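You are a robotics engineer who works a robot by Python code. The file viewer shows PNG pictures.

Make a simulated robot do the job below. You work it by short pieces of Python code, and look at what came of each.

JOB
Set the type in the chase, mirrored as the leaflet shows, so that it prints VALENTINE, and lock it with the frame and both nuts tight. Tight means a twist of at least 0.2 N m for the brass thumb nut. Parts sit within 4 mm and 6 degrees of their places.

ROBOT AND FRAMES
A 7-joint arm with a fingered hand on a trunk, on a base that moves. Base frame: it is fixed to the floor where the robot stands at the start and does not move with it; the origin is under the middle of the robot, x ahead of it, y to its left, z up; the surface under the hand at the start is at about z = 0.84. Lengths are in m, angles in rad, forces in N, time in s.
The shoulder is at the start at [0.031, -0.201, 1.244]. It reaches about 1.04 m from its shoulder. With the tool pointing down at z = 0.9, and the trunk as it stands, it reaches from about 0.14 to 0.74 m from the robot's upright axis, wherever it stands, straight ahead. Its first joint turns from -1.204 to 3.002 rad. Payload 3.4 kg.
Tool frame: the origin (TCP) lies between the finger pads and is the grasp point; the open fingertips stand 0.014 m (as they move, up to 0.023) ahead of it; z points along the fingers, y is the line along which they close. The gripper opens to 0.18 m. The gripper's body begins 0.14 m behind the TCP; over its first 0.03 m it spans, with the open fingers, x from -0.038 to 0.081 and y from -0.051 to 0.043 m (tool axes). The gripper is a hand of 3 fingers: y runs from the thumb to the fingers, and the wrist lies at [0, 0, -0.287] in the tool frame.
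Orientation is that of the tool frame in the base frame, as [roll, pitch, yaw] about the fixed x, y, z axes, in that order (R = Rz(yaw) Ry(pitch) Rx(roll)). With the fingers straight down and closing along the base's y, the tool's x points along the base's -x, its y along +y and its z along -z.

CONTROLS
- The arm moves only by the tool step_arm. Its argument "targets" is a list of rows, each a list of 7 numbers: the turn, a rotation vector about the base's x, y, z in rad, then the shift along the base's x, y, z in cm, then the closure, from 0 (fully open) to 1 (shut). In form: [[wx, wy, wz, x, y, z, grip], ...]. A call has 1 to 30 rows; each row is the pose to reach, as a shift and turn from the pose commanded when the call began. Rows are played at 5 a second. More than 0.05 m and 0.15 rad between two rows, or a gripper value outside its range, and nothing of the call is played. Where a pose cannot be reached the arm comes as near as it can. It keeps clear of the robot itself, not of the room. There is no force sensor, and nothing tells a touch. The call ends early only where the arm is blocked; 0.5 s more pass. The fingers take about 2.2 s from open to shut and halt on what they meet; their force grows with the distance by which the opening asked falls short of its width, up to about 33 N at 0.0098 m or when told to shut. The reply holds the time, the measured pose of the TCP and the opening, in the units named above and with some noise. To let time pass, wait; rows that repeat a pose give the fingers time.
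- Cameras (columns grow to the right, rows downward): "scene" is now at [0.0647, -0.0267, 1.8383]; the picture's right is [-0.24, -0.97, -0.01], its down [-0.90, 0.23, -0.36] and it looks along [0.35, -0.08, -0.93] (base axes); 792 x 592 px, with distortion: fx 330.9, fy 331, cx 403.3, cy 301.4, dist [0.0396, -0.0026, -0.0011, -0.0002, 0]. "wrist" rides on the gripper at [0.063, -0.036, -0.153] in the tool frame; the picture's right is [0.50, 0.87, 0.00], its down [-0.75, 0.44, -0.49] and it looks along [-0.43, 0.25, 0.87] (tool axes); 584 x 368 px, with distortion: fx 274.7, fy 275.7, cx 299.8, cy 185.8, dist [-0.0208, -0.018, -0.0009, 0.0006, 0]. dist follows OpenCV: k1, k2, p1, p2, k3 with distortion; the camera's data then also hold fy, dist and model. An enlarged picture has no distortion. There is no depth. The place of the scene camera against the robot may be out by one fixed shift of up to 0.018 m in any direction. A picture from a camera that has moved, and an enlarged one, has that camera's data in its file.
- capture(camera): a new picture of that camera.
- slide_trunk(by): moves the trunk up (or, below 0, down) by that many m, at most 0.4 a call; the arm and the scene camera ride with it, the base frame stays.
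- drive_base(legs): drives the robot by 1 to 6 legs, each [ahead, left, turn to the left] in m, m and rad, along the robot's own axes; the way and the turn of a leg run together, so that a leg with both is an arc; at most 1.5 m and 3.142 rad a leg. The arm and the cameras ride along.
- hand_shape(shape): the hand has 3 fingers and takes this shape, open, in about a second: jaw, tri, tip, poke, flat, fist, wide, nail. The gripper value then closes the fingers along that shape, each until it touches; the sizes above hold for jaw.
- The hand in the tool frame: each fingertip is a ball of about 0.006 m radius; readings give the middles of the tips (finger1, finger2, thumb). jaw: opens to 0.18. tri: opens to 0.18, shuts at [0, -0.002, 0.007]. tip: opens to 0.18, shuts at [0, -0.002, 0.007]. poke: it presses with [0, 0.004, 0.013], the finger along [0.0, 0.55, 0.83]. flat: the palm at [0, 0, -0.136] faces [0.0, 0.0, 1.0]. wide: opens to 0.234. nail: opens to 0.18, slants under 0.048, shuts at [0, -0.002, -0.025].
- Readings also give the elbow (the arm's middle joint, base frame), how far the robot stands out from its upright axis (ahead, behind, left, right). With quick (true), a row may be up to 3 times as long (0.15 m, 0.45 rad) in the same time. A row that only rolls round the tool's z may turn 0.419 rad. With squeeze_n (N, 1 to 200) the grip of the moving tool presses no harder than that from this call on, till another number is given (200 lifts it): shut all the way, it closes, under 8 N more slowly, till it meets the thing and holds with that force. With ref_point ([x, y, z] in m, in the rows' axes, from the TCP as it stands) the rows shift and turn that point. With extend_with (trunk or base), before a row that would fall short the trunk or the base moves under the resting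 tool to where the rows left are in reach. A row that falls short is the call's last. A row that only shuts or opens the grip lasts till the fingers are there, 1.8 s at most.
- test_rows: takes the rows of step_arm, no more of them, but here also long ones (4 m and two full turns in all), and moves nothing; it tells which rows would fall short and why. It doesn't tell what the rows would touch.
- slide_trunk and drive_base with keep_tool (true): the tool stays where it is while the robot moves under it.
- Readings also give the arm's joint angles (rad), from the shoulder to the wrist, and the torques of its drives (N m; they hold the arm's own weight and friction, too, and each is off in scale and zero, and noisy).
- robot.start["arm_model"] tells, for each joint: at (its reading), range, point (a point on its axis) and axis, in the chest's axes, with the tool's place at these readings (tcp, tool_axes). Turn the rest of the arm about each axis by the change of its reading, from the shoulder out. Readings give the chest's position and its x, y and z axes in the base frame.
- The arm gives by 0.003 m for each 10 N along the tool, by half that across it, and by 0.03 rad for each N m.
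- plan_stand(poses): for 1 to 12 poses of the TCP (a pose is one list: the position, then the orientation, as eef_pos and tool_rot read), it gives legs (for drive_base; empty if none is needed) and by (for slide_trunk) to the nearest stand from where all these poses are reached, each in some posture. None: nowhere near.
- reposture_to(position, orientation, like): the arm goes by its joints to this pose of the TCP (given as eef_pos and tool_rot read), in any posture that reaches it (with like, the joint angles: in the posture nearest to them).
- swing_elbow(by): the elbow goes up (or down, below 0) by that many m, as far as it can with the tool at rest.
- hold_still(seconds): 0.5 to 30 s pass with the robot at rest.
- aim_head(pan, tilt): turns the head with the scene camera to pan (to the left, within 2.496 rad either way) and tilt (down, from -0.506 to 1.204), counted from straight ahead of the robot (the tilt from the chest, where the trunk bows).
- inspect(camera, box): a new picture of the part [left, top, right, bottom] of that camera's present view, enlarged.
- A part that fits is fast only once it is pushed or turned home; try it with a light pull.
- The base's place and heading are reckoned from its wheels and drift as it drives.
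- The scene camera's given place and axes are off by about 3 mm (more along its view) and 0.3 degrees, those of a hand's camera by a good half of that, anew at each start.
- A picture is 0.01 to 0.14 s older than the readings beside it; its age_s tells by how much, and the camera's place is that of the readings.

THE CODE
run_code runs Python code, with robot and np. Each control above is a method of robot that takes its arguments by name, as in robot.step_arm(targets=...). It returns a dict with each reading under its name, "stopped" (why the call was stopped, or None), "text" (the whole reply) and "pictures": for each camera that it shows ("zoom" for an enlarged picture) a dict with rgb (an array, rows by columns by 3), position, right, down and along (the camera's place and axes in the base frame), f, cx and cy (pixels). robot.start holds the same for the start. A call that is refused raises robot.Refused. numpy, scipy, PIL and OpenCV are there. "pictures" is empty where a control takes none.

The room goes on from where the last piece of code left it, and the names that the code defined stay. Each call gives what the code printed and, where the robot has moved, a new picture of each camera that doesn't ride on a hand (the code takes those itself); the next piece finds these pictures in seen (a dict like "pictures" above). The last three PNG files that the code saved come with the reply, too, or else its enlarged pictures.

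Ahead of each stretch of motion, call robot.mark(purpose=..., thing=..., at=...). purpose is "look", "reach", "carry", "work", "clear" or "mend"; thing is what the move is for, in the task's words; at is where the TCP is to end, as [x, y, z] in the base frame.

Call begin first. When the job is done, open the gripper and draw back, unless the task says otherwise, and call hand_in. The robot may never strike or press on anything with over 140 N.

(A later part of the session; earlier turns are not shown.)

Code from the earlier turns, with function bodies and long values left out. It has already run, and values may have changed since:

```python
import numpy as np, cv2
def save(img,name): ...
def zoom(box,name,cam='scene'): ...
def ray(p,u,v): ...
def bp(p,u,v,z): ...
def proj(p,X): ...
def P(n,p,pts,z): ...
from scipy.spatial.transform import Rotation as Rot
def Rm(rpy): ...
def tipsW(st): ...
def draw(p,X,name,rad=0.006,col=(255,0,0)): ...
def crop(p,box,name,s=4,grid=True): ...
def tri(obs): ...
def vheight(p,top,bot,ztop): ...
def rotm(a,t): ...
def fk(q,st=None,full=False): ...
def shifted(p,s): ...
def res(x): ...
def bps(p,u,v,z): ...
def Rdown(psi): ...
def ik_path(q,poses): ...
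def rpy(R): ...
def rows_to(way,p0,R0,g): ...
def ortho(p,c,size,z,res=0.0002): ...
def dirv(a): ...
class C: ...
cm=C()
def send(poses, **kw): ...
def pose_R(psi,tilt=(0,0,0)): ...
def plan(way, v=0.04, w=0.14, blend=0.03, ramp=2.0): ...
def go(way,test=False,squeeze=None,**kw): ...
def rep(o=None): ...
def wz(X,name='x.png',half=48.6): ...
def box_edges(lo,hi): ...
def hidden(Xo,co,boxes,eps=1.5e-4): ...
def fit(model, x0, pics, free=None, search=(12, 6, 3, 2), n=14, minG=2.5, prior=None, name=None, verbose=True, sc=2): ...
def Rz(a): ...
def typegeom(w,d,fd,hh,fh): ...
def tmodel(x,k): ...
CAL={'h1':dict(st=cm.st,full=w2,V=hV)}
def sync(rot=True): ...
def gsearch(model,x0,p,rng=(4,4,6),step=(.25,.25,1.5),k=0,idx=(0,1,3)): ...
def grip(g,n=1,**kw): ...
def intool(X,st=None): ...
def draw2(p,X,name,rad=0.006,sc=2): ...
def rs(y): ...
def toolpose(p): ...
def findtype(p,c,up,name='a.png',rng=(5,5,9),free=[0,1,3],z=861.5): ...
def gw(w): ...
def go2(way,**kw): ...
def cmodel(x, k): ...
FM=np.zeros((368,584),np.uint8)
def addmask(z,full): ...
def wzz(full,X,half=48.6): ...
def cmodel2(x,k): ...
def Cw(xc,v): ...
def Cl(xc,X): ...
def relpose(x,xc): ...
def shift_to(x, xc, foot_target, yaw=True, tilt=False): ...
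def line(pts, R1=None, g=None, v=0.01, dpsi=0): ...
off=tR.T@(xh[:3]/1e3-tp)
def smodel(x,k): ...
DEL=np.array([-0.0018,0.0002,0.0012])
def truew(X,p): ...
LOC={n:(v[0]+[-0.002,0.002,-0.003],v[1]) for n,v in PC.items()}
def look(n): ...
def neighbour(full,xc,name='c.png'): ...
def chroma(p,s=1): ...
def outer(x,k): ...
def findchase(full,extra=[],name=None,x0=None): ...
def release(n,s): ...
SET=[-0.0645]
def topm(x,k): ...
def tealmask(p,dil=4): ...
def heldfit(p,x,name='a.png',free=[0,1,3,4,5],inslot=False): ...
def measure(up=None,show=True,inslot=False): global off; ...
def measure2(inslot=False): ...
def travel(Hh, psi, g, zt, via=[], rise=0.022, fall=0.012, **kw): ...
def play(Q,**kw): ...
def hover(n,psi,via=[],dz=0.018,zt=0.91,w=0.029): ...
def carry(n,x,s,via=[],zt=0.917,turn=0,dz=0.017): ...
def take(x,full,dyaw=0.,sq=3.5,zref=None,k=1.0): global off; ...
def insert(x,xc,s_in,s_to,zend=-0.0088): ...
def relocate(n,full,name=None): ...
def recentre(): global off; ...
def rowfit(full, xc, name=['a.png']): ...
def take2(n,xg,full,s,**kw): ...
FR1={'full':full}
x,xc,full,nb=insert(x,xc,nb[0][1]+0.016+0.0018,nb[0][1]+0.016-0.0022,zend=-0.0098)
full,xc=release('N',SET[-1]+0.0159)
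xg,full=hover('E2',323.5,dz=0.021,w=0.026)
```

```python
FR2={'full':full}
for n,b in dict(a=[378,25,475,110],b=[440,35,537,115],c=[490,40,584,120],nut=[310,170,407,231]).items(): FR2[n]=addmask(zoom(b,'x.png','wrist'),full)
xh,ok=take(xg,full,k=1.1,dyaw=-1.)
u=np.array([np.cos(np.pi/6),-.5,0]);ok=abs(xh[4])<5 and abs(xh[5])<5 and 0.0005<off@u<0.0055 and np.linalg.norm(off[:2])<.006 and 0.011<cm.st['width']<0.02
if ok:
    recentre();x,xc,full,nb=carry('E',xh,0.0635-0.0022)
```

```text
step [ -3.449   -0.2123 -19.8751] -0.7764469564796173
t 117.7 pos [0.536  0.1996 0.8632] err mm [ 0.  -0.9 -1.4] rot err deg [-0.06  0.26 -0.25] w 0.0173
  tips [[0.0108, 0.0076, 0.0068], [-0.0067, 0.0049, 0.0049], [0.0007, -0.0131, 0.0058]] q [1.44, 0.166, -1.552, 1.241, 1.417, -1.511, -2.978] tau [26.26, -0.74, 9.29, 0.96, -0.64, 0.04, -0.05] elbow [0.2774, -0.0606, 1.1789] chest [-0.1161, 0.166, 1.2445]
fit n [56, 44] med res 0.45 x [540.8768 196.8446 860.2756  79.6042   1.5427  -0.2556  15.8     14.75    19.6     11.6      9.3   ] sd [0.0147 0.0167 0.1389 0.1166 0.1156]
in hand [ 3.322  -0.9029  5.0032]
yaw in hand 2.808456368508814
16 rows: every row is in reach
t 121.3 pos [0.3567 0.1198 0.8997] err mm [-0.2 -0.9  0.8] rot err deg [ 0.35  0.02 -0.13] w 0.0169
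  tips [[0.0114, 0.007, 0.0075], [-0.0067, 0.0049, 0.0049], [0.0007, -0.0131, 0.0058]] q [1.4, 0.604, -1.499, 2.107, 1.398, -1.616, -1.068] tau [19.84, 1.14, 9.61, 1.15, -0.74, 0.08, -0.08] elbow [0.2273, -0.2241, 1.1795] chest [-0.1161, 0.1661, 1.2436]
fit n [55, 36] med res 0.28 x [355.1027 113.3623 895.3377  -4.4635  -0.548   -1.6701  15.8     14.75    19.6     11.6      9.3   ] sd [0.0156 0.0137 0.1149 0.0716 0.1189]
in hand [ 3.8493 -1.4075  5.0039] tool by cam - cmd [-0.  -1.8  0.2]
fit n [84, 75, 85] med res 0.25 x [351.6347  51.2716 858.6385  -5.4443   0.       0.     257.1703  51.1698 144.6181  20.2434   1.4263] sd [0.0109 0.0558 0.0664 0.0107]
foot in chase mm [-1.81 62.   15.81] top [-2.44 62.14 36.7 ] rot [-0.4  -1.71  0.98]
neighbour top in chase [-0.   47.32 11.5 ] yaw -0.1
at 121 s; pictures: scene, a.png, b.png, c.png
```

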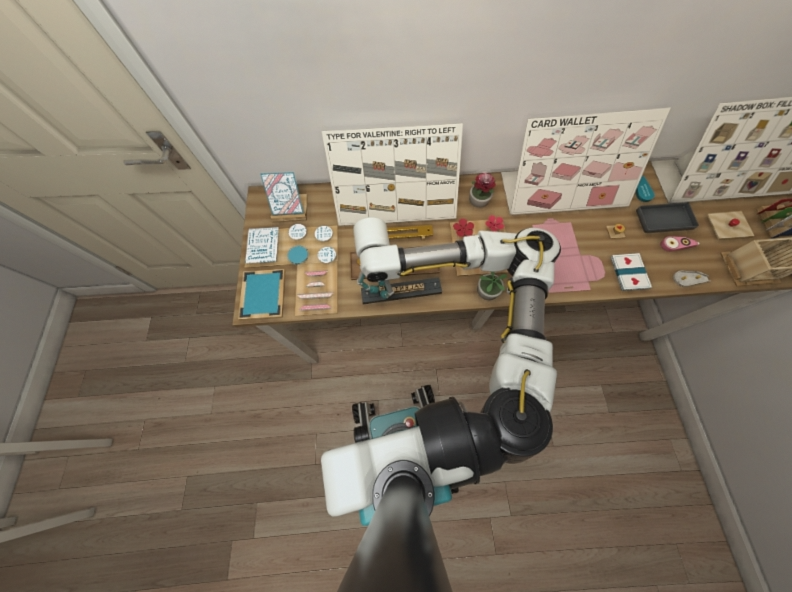

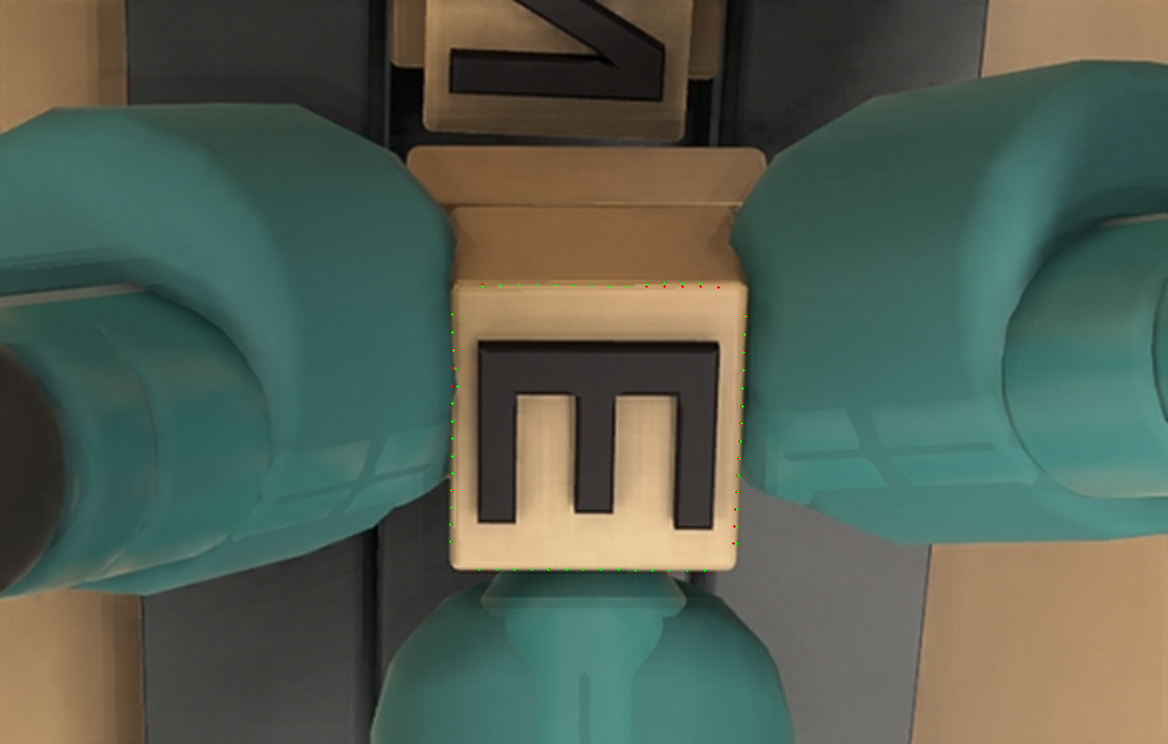

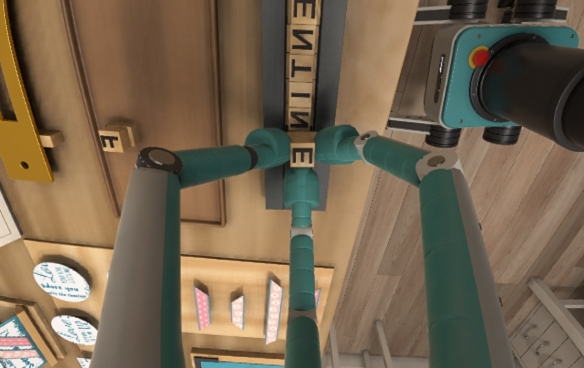

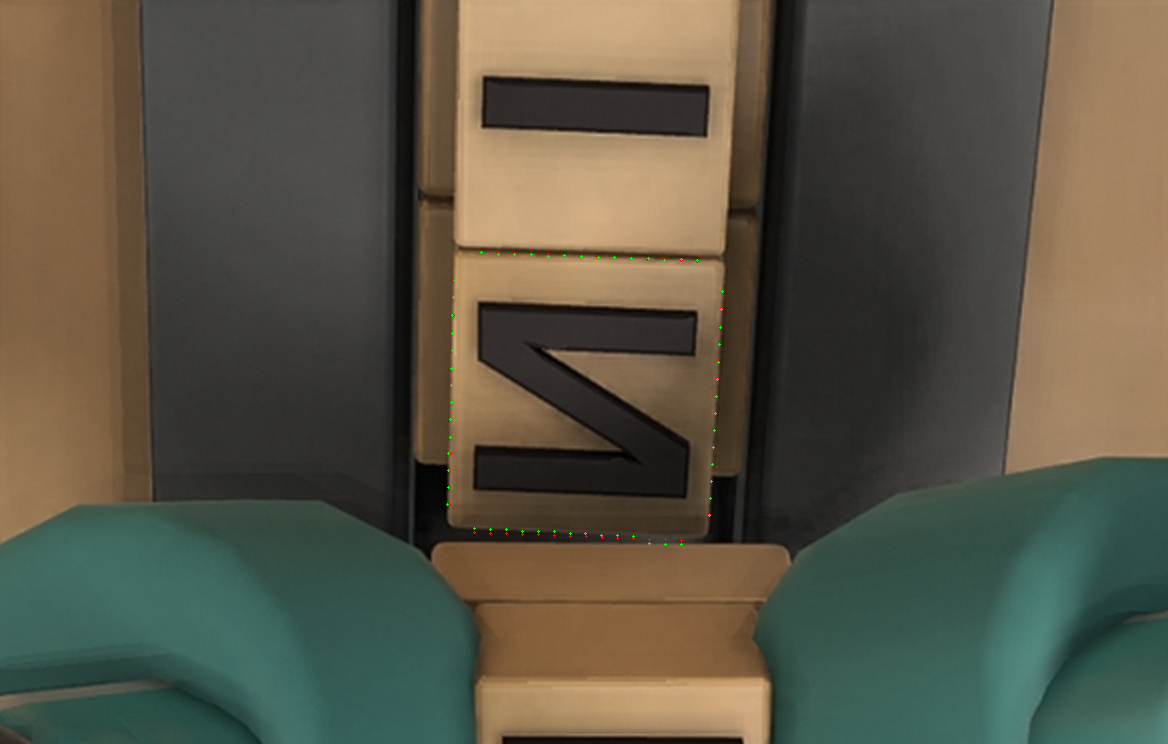

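```python
xx=x.copy();xx[4:6]*=.8
f=lambda v:shift_to(xx,xc,v,tilt=True)
P0,R1,dp=f([0,.0662,.015]);g=cm.g
send([(q,R1,g) for q in [P0,f([0,.0662,.009])[0],f([0,.065,.004])[0],f([0,.0634,.0015])[0]]]);cm.psi+=dp;rep()
x,xc,full,nb=measure2(True)
```

```text
t 122.6 pos [0.3589 0.1223 0.8845] err mm [-0.7  0.6 -0.1] rot err deg [ 0.27  0.36 -0.08] w 0.0169
  tips [[0.0114, 0.007, 0.0075], [-0.0067, 0.0049, 0.0049], [0.0007, -0.0131, 0.0058]] q [1.377, 0.595, -1.503, 2.068, 1.4, -1.599, -1.08] tau [19.87, 1.29, 9.68, 1.76, -0.72, 0.07, -0.09] elbow [0.2266, -0.2191, 1.1674] chest [-0.1161, 0.1661, 1.2436]
fit n [56] med res 0.29 x [356.346  116.0027 880.0658  -4.6498   0.       0.      15.8     14.75    19.6     11.6      9.3   ] sd [0.0149 0.017  0.1784]
in hand [ 3.9599 -1.3884  5.0051] tool by cam - cmd [-1.2 -0.1 -0.7]
fit n [76, 66, 77] med res 0.24 x [350.2701  52.73   857.4165  -5.5639   0.       0.     257.1703  51.1698 144.6181  20.2434   1.4263] sd [0.0105 0.0573 0.0586 0.01  ]
foot in chase mm [-0.09 63.56  1.75] top [-0.09 63.56 22.65] rot [0.   0.   0.91]
neighbour top in chase [-0.07 47.26 11.5 ] yaw -0.2
at 123 s; pictures: scene, a.png, b.png, c.png
```

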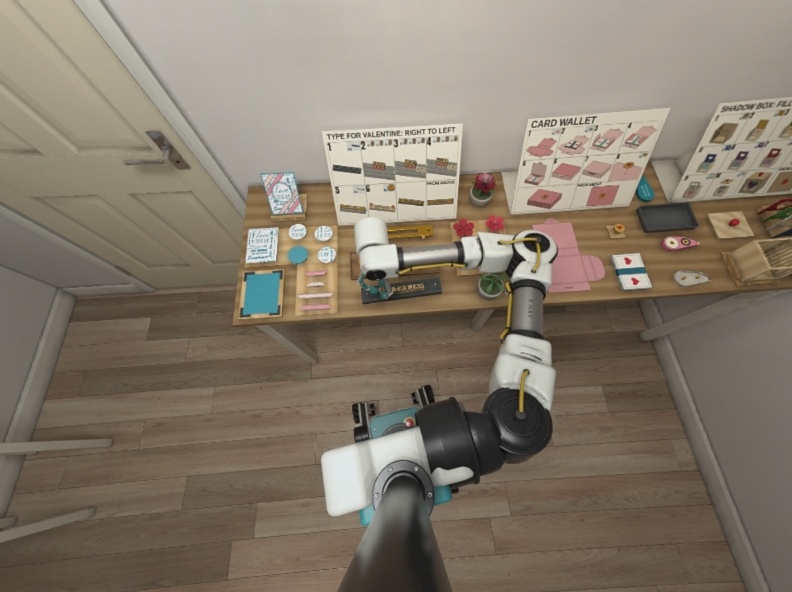

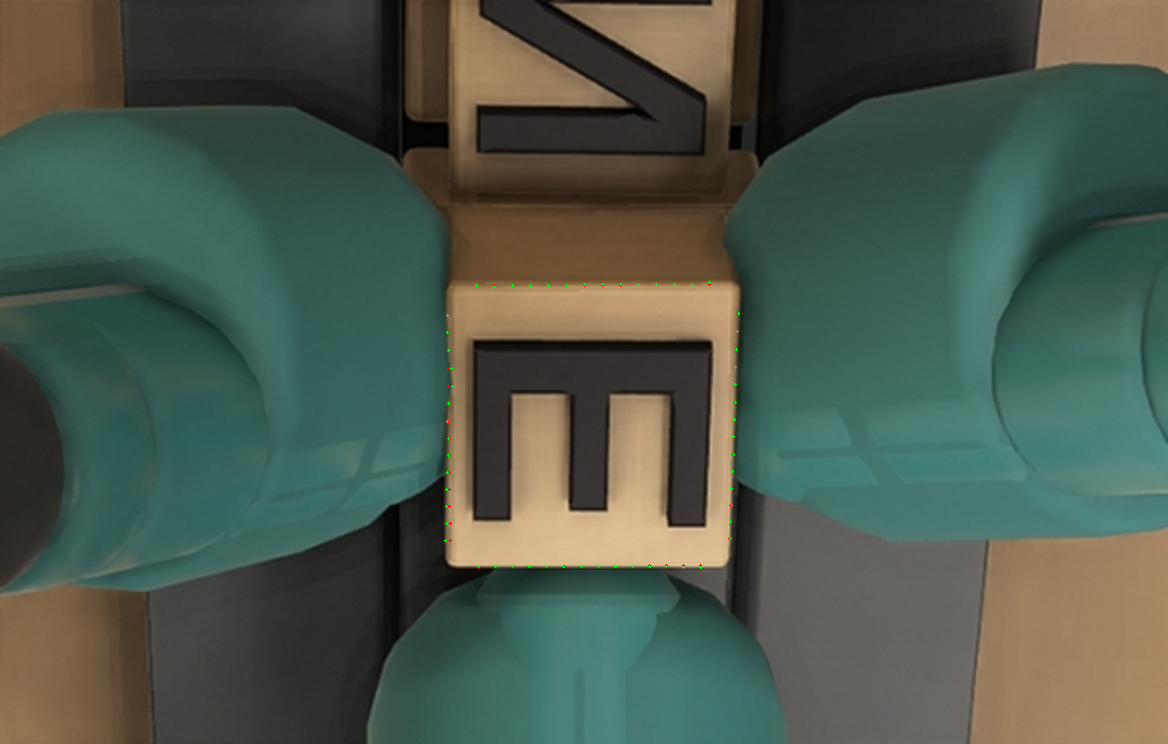

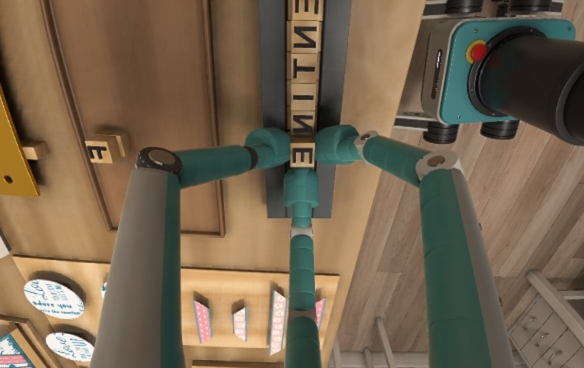

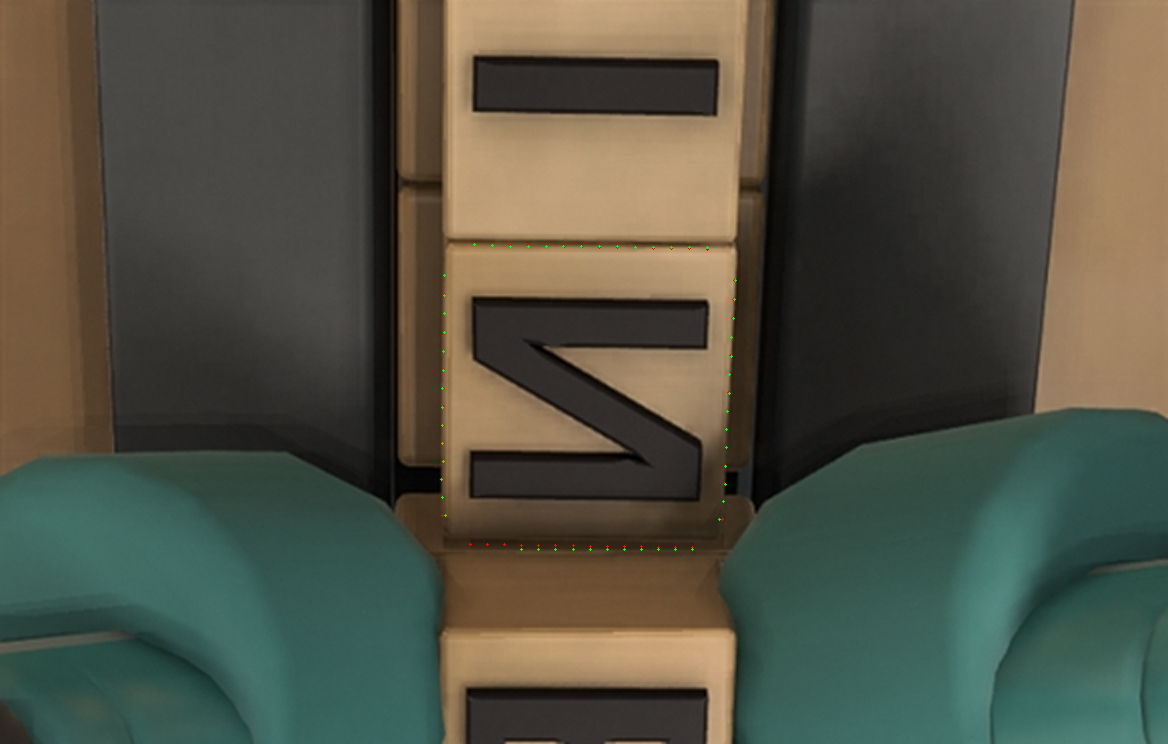

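```python
f=lambda v:shift_to(x,xc,v)
P0,R1,dp=f([0,.0635,-.001])
send([(q,R1,cm.g) for q in [P0,f([0,.0635,-.005])[0],f([0,.0636,-.009])[0]]]);cm.psi+=dp;rep()
x,xc,full,nb=measure2(True)
```

```text
t 123.6 pos [0.3594 0.1217 0.8737] err mm [-0.4 -0.  -0.2] rot err deg [ 0.39  0.42 -0.08] w 0.0169
  tips [[0.0114, 0.007, 0.0075], [-0.0067, 0.0049, 0.0049], [0.0007, -0.0131, 0.0058]] q [1.36, 0.595, -1.513, 2.059, 1.381, -1.587, -1.07] tau [20.21, 0.39, 9.82, 1.38, -0.84, 0.11, -0.05] elbow [0.2281, -0.2216, 1.1627] chest [-0.1161, 0.1661, 1.2436]
fit n [55] med res 0.29 x [357.3953 115.4048 869.8641  -5.1989   0.       0.      15.8     14.75    19.6     11.6      9.3   ] sd [0.0144 0.0195 0.2045]
in hand [ 3.9907 -1.3474  5.0066] tool by cam - cmd [-0.2 -0.7 -0.2]
fit n [69, 60, 79] med res 0.24 x [351.126   51.9151 857.6647  -5.3773   0.       0.     257.1703  51.1698 144.6181  20.2434   1.4263] sd [0.0104 0.0564 0.0531 0.01  ]
foot in chase mm [ 0.29 63.8  -8.7 ] top [ 0.29 63.8  12.2 ] rot [0.   0.   0.18]
neighbour top in chase [-0.1  47.01 11.5 ] yaw 0.4
at 124 s; pictures: scene, a.png, b.png, c.png
```

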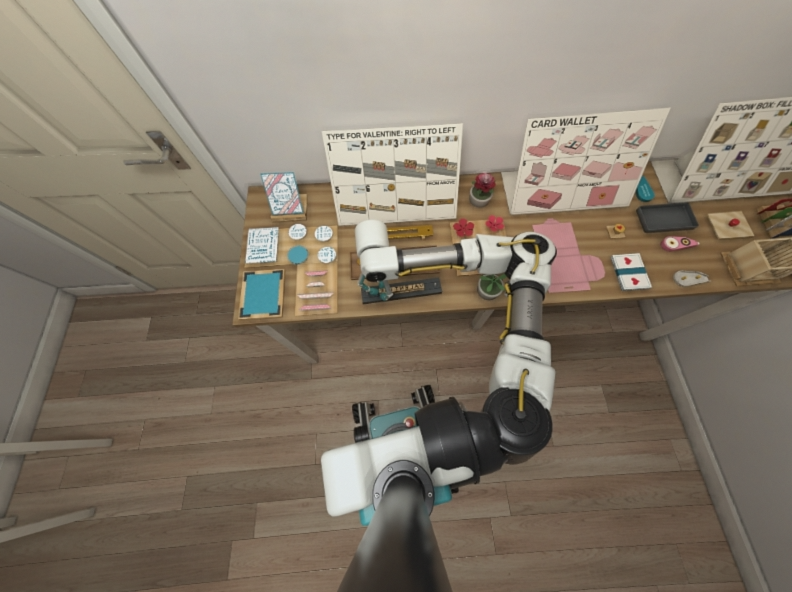

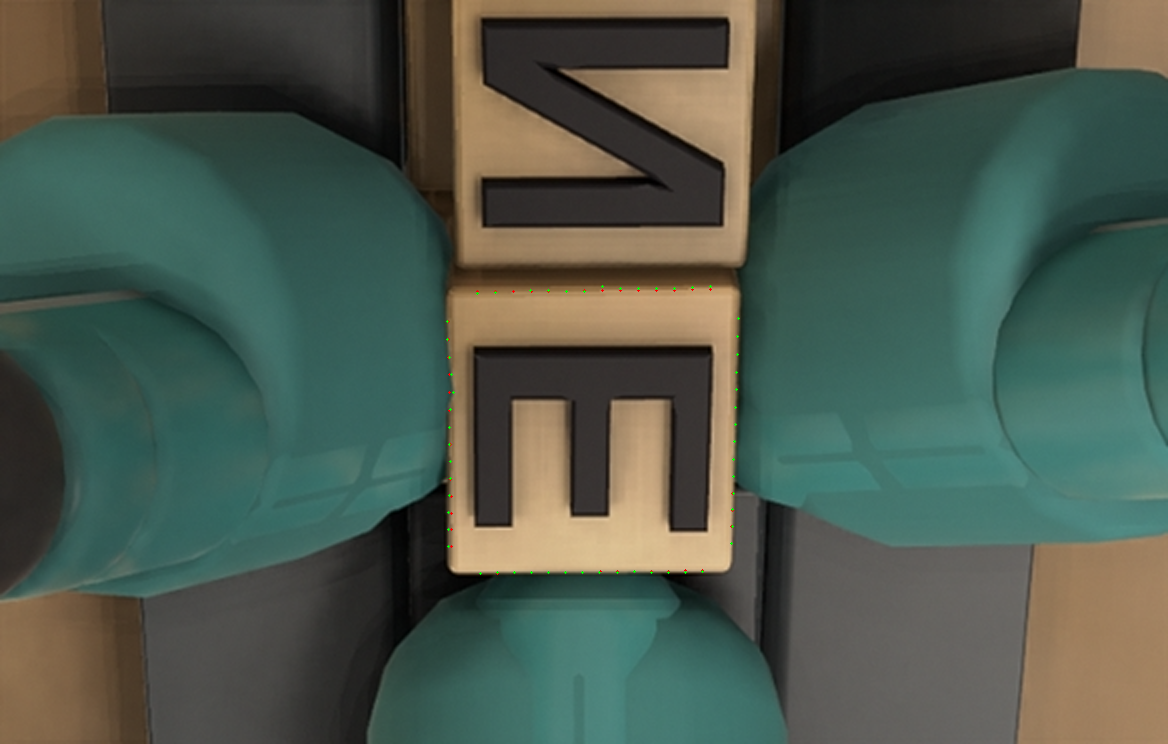

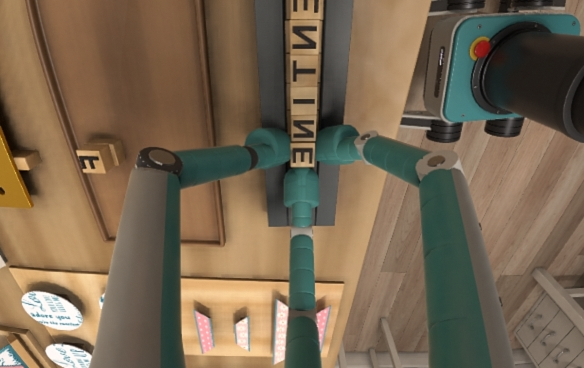

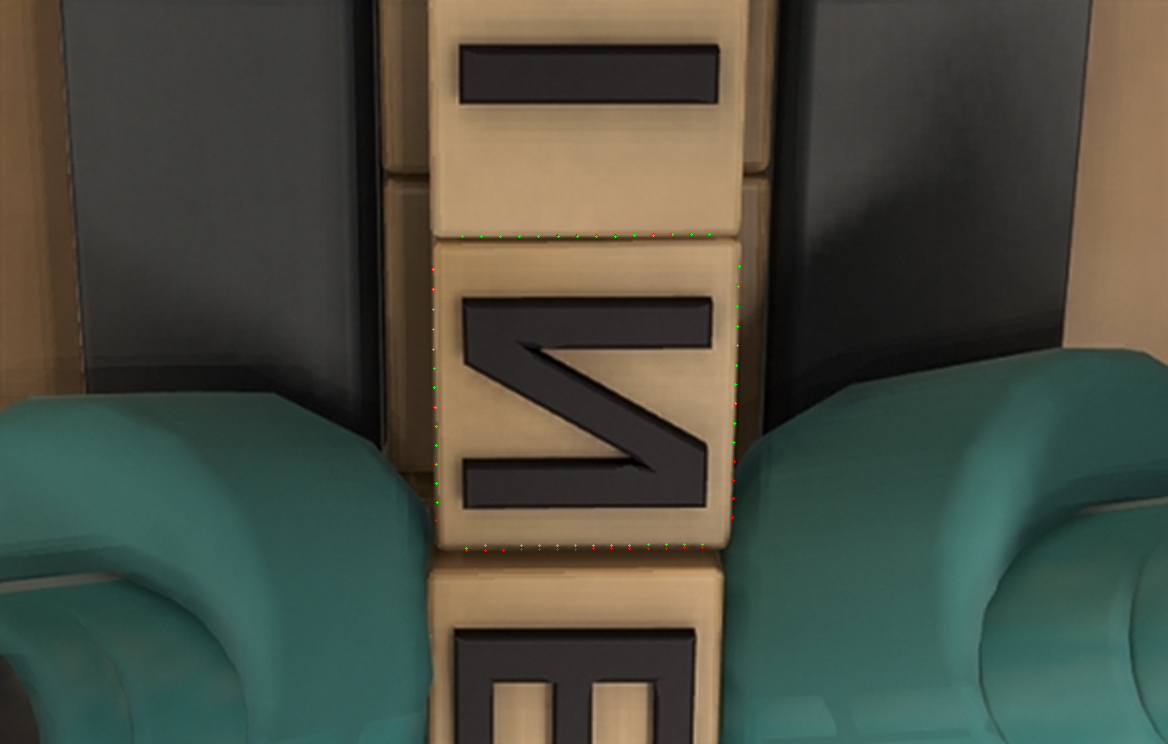

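```python
W0=gw(0.026);SET[-1]=0.047
full,xc=release('E',0.0632);print(cm.st['fingertips'])
SET[:]=[-0.0643,-0.0484,-0.0326,-0.0167,-0.0008,0.0151,0.031,0.047,SET[-1]]
zf0=0.8575
save(FR2['a']['rgb'],'a.png');save(FR2['b']['rgb'],'b.png')
```

```text
fit n [68, 83, 89] med res 0.35 x [351.1308  51.9396 857.6565  -5.3725   0.       0.     257.1703  51.1698 144.6181  20.2434   1.4263] sd [0.011  0.0595 0.0571 0.0107]
neighbour top in chase [ 0.31 62.85 11.5 ] yaw 0.1
height by size +1.2
[[0.0164, 0.0093, 0.0069], [-0.0151, 0.0087, 0.0066], [-0.0003, -0.0192, 0.0074]]
at 125 s; pictures: scene, c.png, a.png, b.png
```

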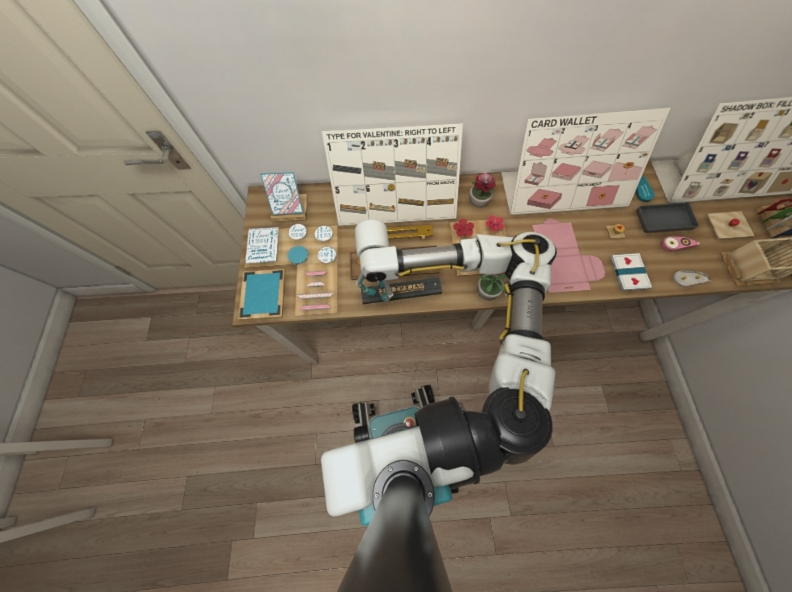

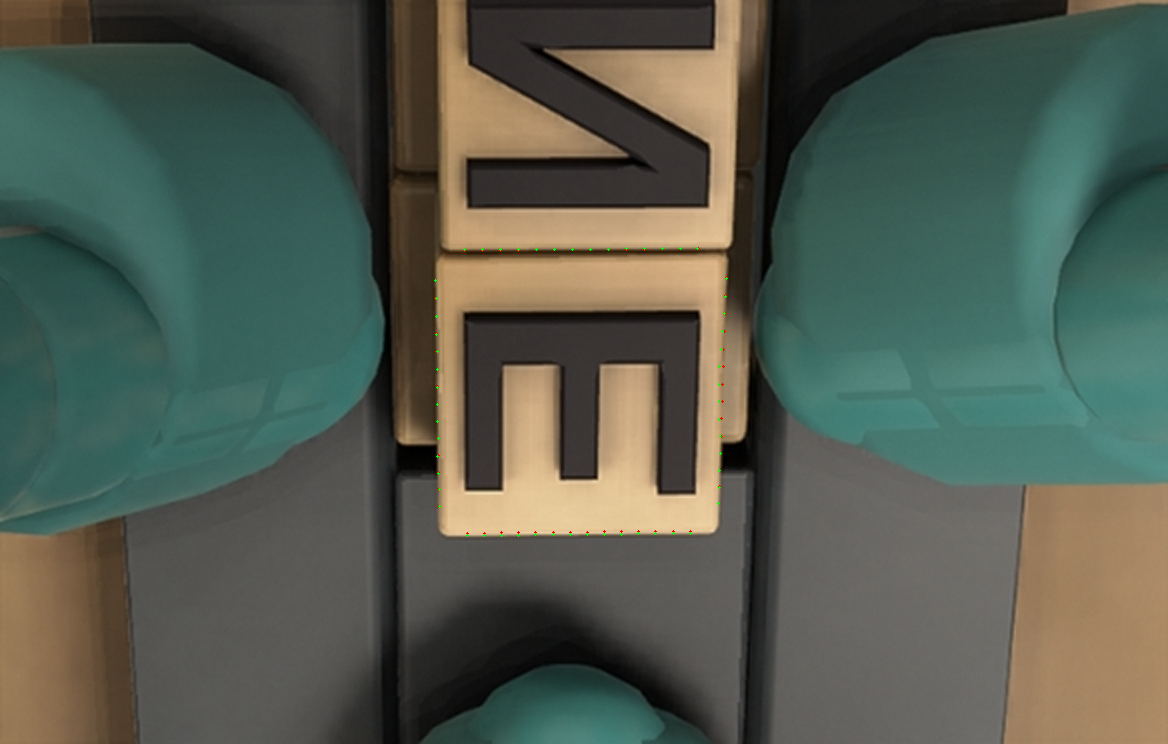

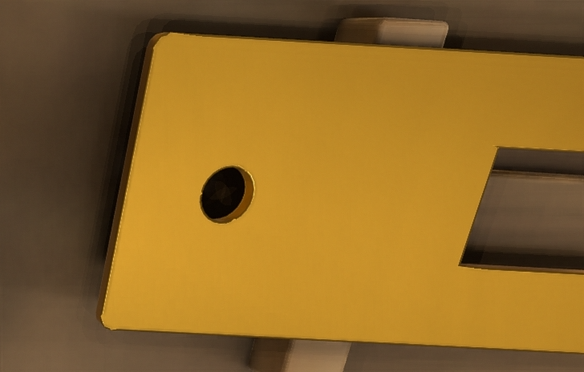

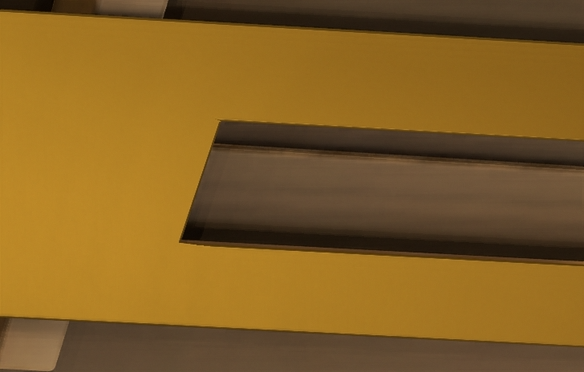

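```python
def circ(c,r,z=0,n=12):
    t=np.linspace(0,2*np.pi,n+1);P_=np.c_[c[0]+r*np.cos(t),c[1]+r*np.sin(t),np.full(n+1,z)];return [(P_[i],P_[i+1]) for i in range(n)]
def fmodel(x,k,holes=True):
    L,W,wl,ww,hs,hd=np.array(x[6:12])/1e3;E=[]
    def seg(a,b,n=1):
        a=np.array(a,float);b=np.array(b,float)
        for i in range(n): E.append((a+(b-a)*i/n,a+(b-a)*(i+1)/n))
    for s in(-1,1):
        seg((s*W/2,-L/2,0),(s*W/2,L/2,0),8);seg((s*ww/2,-wl/2,0),(s*ww/2,wl/2,0),6)
        seg((-W/2,s*L/2,0),(W/2,s*L/2,0),1);seg((-ww/2,s*wl/2,0),(ww/2,s*wl/2,0))
    return Rot.from_rotvec(np.radians([x[4],x[5],0])).as_matrix()@Rz(x[3]),np.array(x[:3])/1e3,E,[]
for z in(0.853,0.856):
    print(z);P('hole',FR2['a'],[(228,194)],z);P('w',FR2['a'],[(497,147),(459,266)],z);P('end',FR2['a'],[(156,32),(105,329)],z);P('hd',FR2['a'],[(234,165.5),(221,223)],z);P('hd',FR2['a'],[(200,197),(256,191)],z)
    P('hole',FR1['a'],[(382,158)],z)
save(CAL['h1']['hole']['rgb'],'a.png');save(FR1['b']['rgb'],'b.png');save(FR2['nut']['rgb'],'c.png')
```

```text
0.853
hole mean [0.5848 0.1239 0.853 ]
w mean [0.5787 0.0872 0.853 ]
    [0.5868 0.086  0.853 ] len 0.0163 ang 171.8
    [0.5706 0.0883 0.853 ] len 0.0163 ang -8.2
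end mean [0.5871 0.1384 0.853 ]
    [0.6069 0.1356 0.853 ] len 0.0400 ang 172.2
    [0.5673 0.1411 0.853 ] len 0.0400 ang -7.8
hd mean [0.5847 0.124  0.853 ]
    [0.5886 0.1234 0.853 ] len 0.0078 ang 171.3
    [0.5809 0.1246 0.853 ] len 0.0078 ang -8.7
hd mean [0.5848 0.1239 0.853 ]
    [0.5849 0.1279 0.853 ] len 0.0081 ang -90.7
    [0.5848 0.1199 0.853 ] len 0.0081 ang 89.3
hole mean [0.5867 0.1249 0.853 ]
0.856
hole mean [0.5853 0.125  0.856 ]
w mean [0.5793 0.0889 0.856 ]
    [0.5872 0.0877 0.856 ] len 0.0160 ang 171.8
    [0.5713 0.09   0.856 ] len 0.0160 ang -8.2
end mean [0.5875 0.1392 0.856 ]
    [0.607  0.1366 0.856 ] len 0.0393 ang 172.2
    [0.568  0.1419 0.856 ] len 0.0393 ang -7.8
hd mean [0.5852 0.1251 0.856 ]
    [0.589  0.1245 0.856 ] len 0.0077 ang 171.3
    [0.5814 0.1257 0.856 ] len 0.0077 ang -8.7
hd mean [0.5853 0.125  0.856 ]
    [0.5853 0.129  0.856 ] len 0.0080 ang -90.7
    [0.5852 0.121  0.856 ] len 0.0080 ang 89.3
hole mean [0.5858 0.1265 0.856 ]
at 125 s; pictures: a.png, b.png, c.png
```

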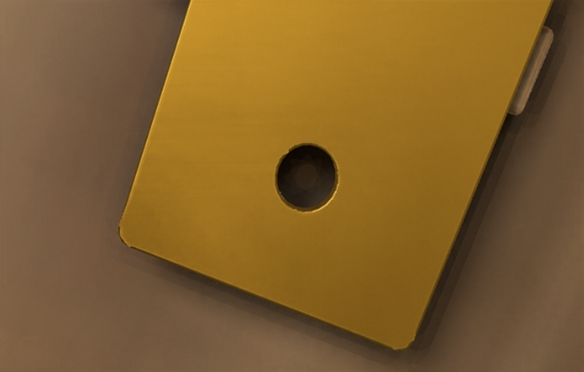

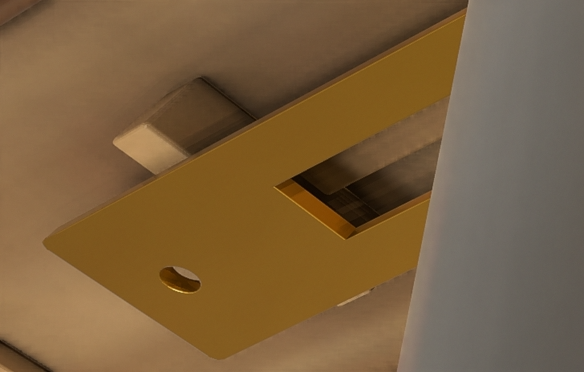

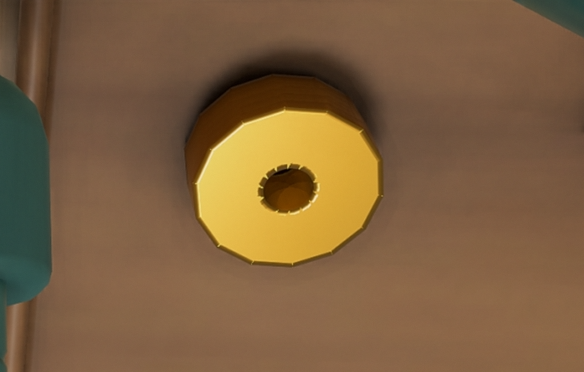

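```python
hR=truew(bp(CAL['h1']['hole'],307,177.5,0.853),CAL['h1']['hole']);hR2=truew(bp(FR1['b'],181,279,.853),FR1['b']);hL=np.array([.5854,.124,.8518])
print(hR,hR2,np.linalg.norm(hR-hL),np.degrees(np.arctan2(*(hL-hR)[[1,0]]))-90)
print('plate',vheight(FR1['b'],(276,186),(291,179),.853))
FC=(hL+hR)/2;FC[2]=0.852;fyaw=np.degrees(np.arctan2(*(hL-hR)[[1,0]]))-90
psi=fyaw+270
FOFF=np.array([0,-0.0087,0.0055])   # frame's top centre in the tool frame at the grasp
G=FC-Rdown(psi)@FOFF;print(G)
Q=travel(G+[0,0,.025],psi,gw(0.068),0.915)
if Q is not None:
    robot.mark(purpose='reach',thing='frame',at=[float(v) for v in G])
    play(Q);rep()
    full=robot.capture(camera='wrist')['pictures']['wrist'];save(full['rgb'],'a.png')
    s_=zoom([355,265,445,315],'b.png')
```

```text
[ 0.5514 -0.0959  0.8518] [ 0.5511 -0.0976  0.8518] 0.22252014850850838 -8.790032449298863
plate (np.float64(0.002556986598632238), np.float64(0.0010217533491646317), array([ 0.5484, -0.0572,  0.853 ]))
[0.5598 0.0154 0.8575]
12 rows: every row is in reach
t 127.8 pos [0.5603 0.0156 0.8828] err mm [0.5 0.2 0.3] rot err deg [ 0.34  0.33 -0.22] w 0.0681
  tips [[0.0347, 0.0208, 0.0071], [-0.0344, 0.0197, 0.0074], [-0.0004, -0.0403, 0.0076]] q [1.445, 0.49, -1.496, 1.346, 1.436, -1.539, -2.131] tau [25.5, 1.28, 9.29, 0.96, -0.73, 0.09, -0.04] elbow [0.2466, -0.1842, 1.1918] chest [-0.1161, 0.1641, 1.2458]
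at 128 s; pictures: scene, a.png, b.png
```

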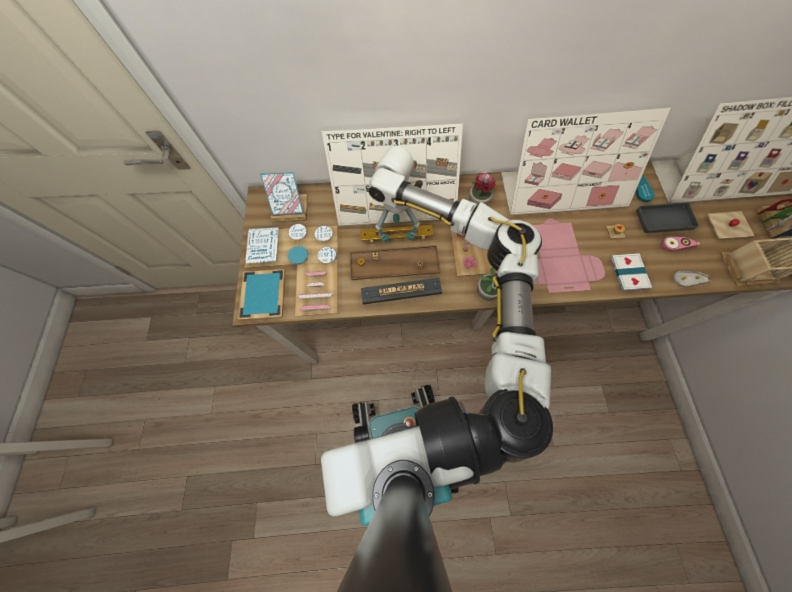

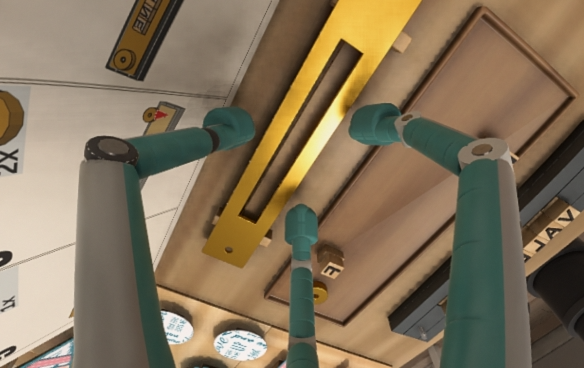

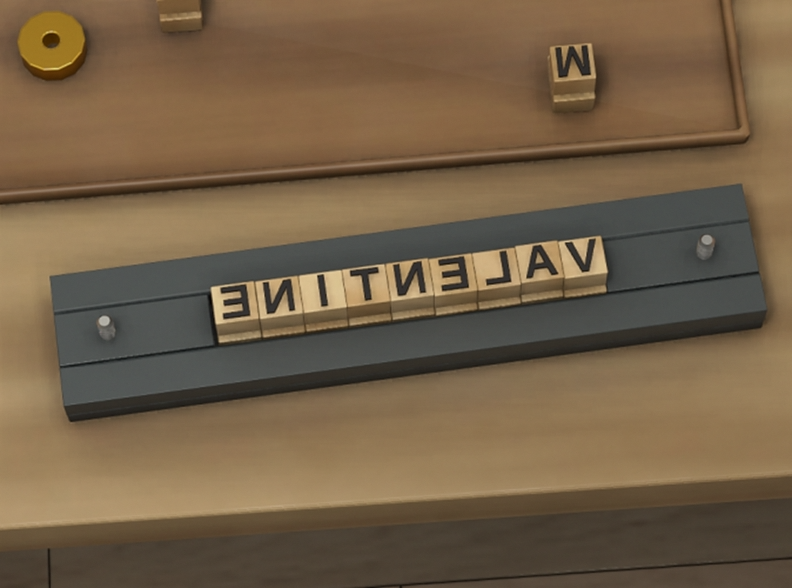

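```python
def fmodel(x,k):
    L,W,wl,ww,th,hd=np.array(x[6:12])/1e3;E=[]
    def seg(a,b,n=1):
        a=np.array(a,float);b=np.array(b,float)
        for i in range(n): E.append((a+(b-a)*i/n,a+(b-a)*(i+1)/n))
    for z in(0,-th):
        for s in(-1,1):
            seg((s*W/2,-L/2+.002,z),(s*W/2,L/2-.002,z),7);seg((s*ww/2,-wl/2,z),(s*ww/2,wl/2,z),5)
            seg((-W/2+.002,s*L/2,z),(W/2-.002,s*L/2,z),1);seg((-ww/2,s*wl/2,z),(ww/2,s*wl/2,z))
    B=[(np.array([ww/2,-L/2,-th]),np.array([W/2,L/2,0])),(np.array([-W/2,-L/2,-th]),np.array([-ww/2,L/2,0])),(np.array([-W/2,wl/2,-th]),np.array([W/2,L/2,0])),(np.array([-W/2,-L/2,-th]),np.array([W/2,-wl/2,0]))]
    return Rot.from_rotvec(np.radians([x[4],x[5],0])).as_matrix()@Rz(x[3]),np.array(x[:3])/1e3,E,B
def Fw(xf,v):
    R,t,_,_=fmodel(xf,0);return t+R@np.array(v)
def yellow(p,s=1):
    im=p['rgb'].astype(float);m=tealmask(p,5)|p.get('mask',False)
    c=np.clip(255*(1-(im[...,2]+2)/(im[...,1]+2)),0,255);q=dict(p)
    if s!=1:
        c=cv2.resize(c,None,fx=s,fy=s,interpolation=cv2.INTER_AREA);m=cv2.resize(m.astype(np.uint8)*255,c.shape[::-1],interpolation=cv2.INTER_AREA)>0
        q['f']=p['f']*s;q['cx']=(p['cx']+.5)*s-.5;q['cy']=(p['cy']+.5)*s-.5
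    q['rgb']=np.repeat(c[...,None],3,2).astype(np.uint8);q['mask']=m;return q
FM_small=FM.copy();FM=np.zeros_like(FM)
def frame_pics(full,xf,ss=(-.1,-.07,-.03,.02,.07,.115)):
    return [wzz(full,Fw(xf,[0,s,0]),55) for s in ss if -30<proj(full,Fw(xf,[0,s,0]))[0,1]<368]
xf=np.r_[(FC-toolpose(full)[1]@DEL)*1e3,fyaw,0,0,250,40,146,16.2,3,8]
fp=frame_pics(full,xf)
xf=fit(fmodel,xf,[yellow(p,.25) for p in fp],free=[0,1,3],search=(8,5,3),minG=25)
xf=fit(fmodel,xf,[yellow(p) for p in fp],free=[0,1,2,3,8],search=(8,5,3),minG=15)
xf=fit(fmodel,xf,fp,free=[0,1,2,3,6,8,9,10],search=(3,2),minG=2,name=[None,'a.png',None,None,'b.png','c.png'])
```

```text
fit n [64, 87, 118, 148, 153, 88] med res 0.38 x [565.4664  16.7391 853.1898  -9.3888   0.       0.     250.      40.     146.      16.2      3.       8.    ] sd [0.0204 0.0304 0.0182]
fit n [74, 98, 129, 160, 185, 92] med res 0.62 x [565.4017  16.3845 853.7892  -9.4004   0.       0.     250.      40.     145.6208  16.2      3.       8.    ] sd [0.0095 0.0276 0.0609 0.0048 0.0576]
code19:55: RuntimeWarning: invalid value encountered in sqrt
  sd=np.sqrt(np.diag(np.linalg.pinv(so.jac.T@so.jac)))*.5
fit n [27, 32, 49, 61, 57, 19] med res 0.13 x [ 1.9790e+06 -6.4176e+06  1.6879e+07 -9.3612e+00  0.0000e+00  0.0000e+00 -3.7665e+08  4.0000e+01 -1.3577e+07 -1.5517e+06  5.9929e+00  8.0000e+00] sd [ 629.1151  812.4882 1036.408     0.0085       nan 1245.9348 1080.5689    0.    ]
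at 128 s; pictures: a.png, b.png, c.png
```

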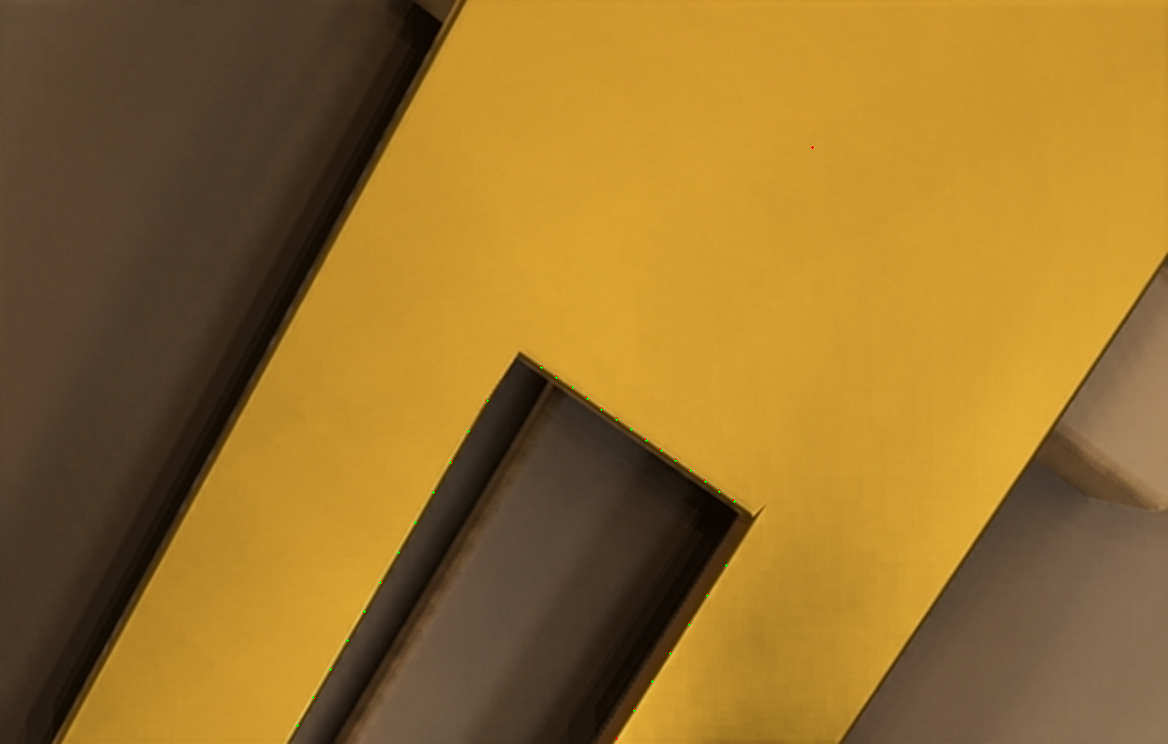

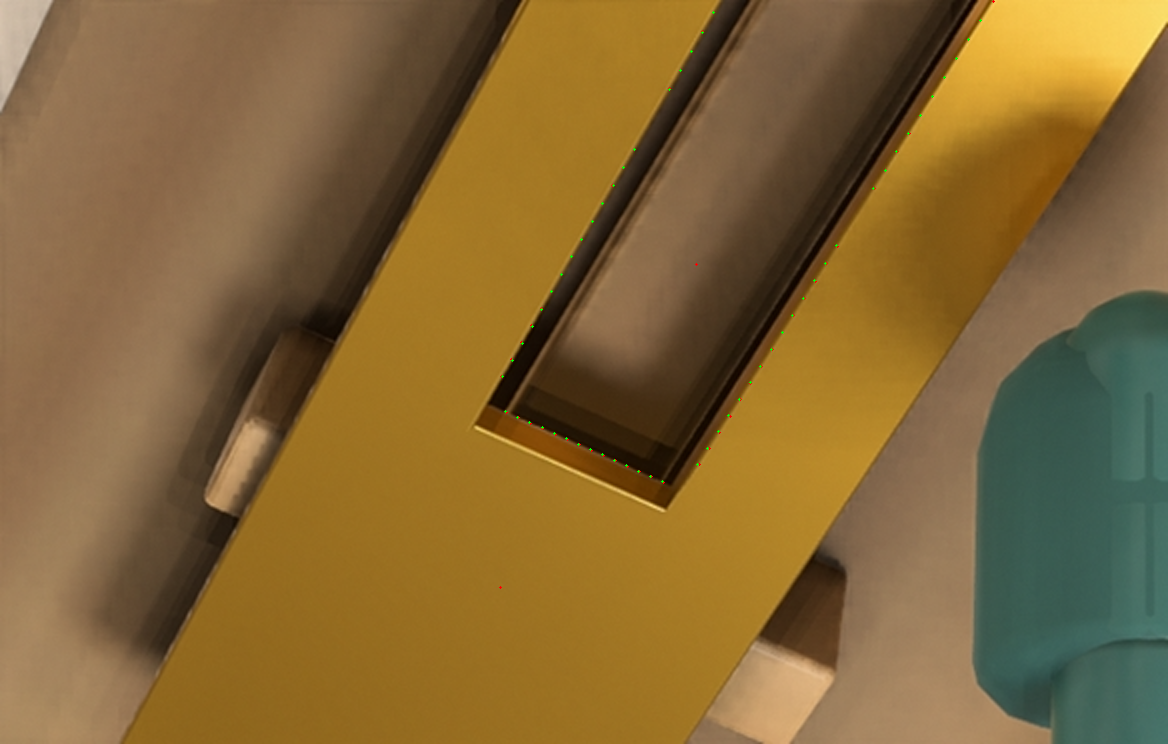

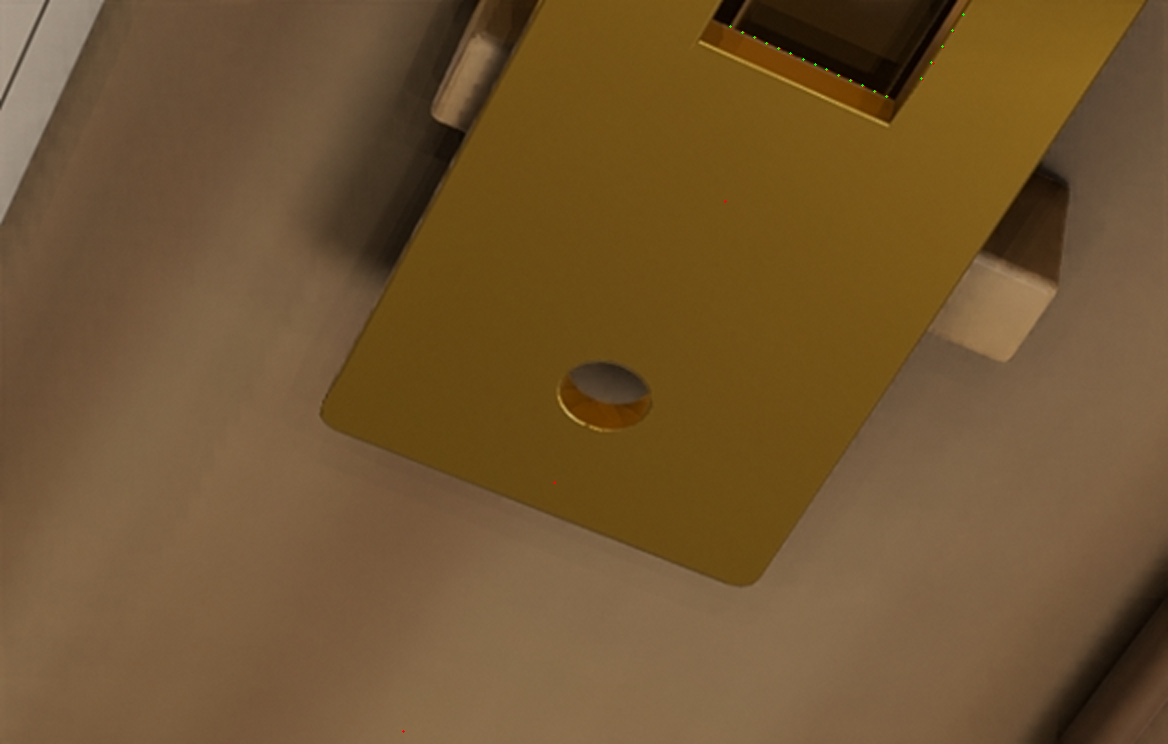

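```python
xf=np.array([565.40,16.38,853.79,-9.40,0,0,250,40,145.6,16.2,3,8])
def ftop(x,k):
    R,t,E,B=fmodel(x,k);return R,t,[e for e in E if e[0][2]==0],B
xf=fit(ftop,xf,fp,free=[0,1,2,3,8,9],search=(3,2),minG=2,name=[None,'a.png',None,None,'b.png'])
P('hole',fp[-1],[(302,197.5)],xf[2]/1e3);print(fmodel(xf,0)[0].T@(bp(fp[-1],302,197.5,xf[2]/1e3)-xf[:3]/1e3))
print('th',vheight(fp[4],(285,234),(291,224.5),xf[2]/1e3))
tp,tR=toolpose(full);print(tR.T@(xf[:3]/1e3-tp),np.degrees(np.arctan2(tR[1,0],tR[0,0])))
```

```text
fit n [50, 60, 84, 107, 105, 50] med res 1.37 x [565.4     16.38   853.79    -9.4      0.       0.     250.      40.     145.9863  16.2      3.       8.    ] sd [0.0866 0.0125 0.3045 0.0091 0.0083 0.3111]
hole mean [0.5838 0.1274 0.8538]
[0.     0.1125 0.    ]
th (np.float64(0.002645617720141269), np.float64(0.000512954775488997), array([0.5776, 0.0902, 0.8538]))
[-0.0029 -0.0061  0.0298] -99.01195552620106
at 128 s; pictures: a.png, b.png
```

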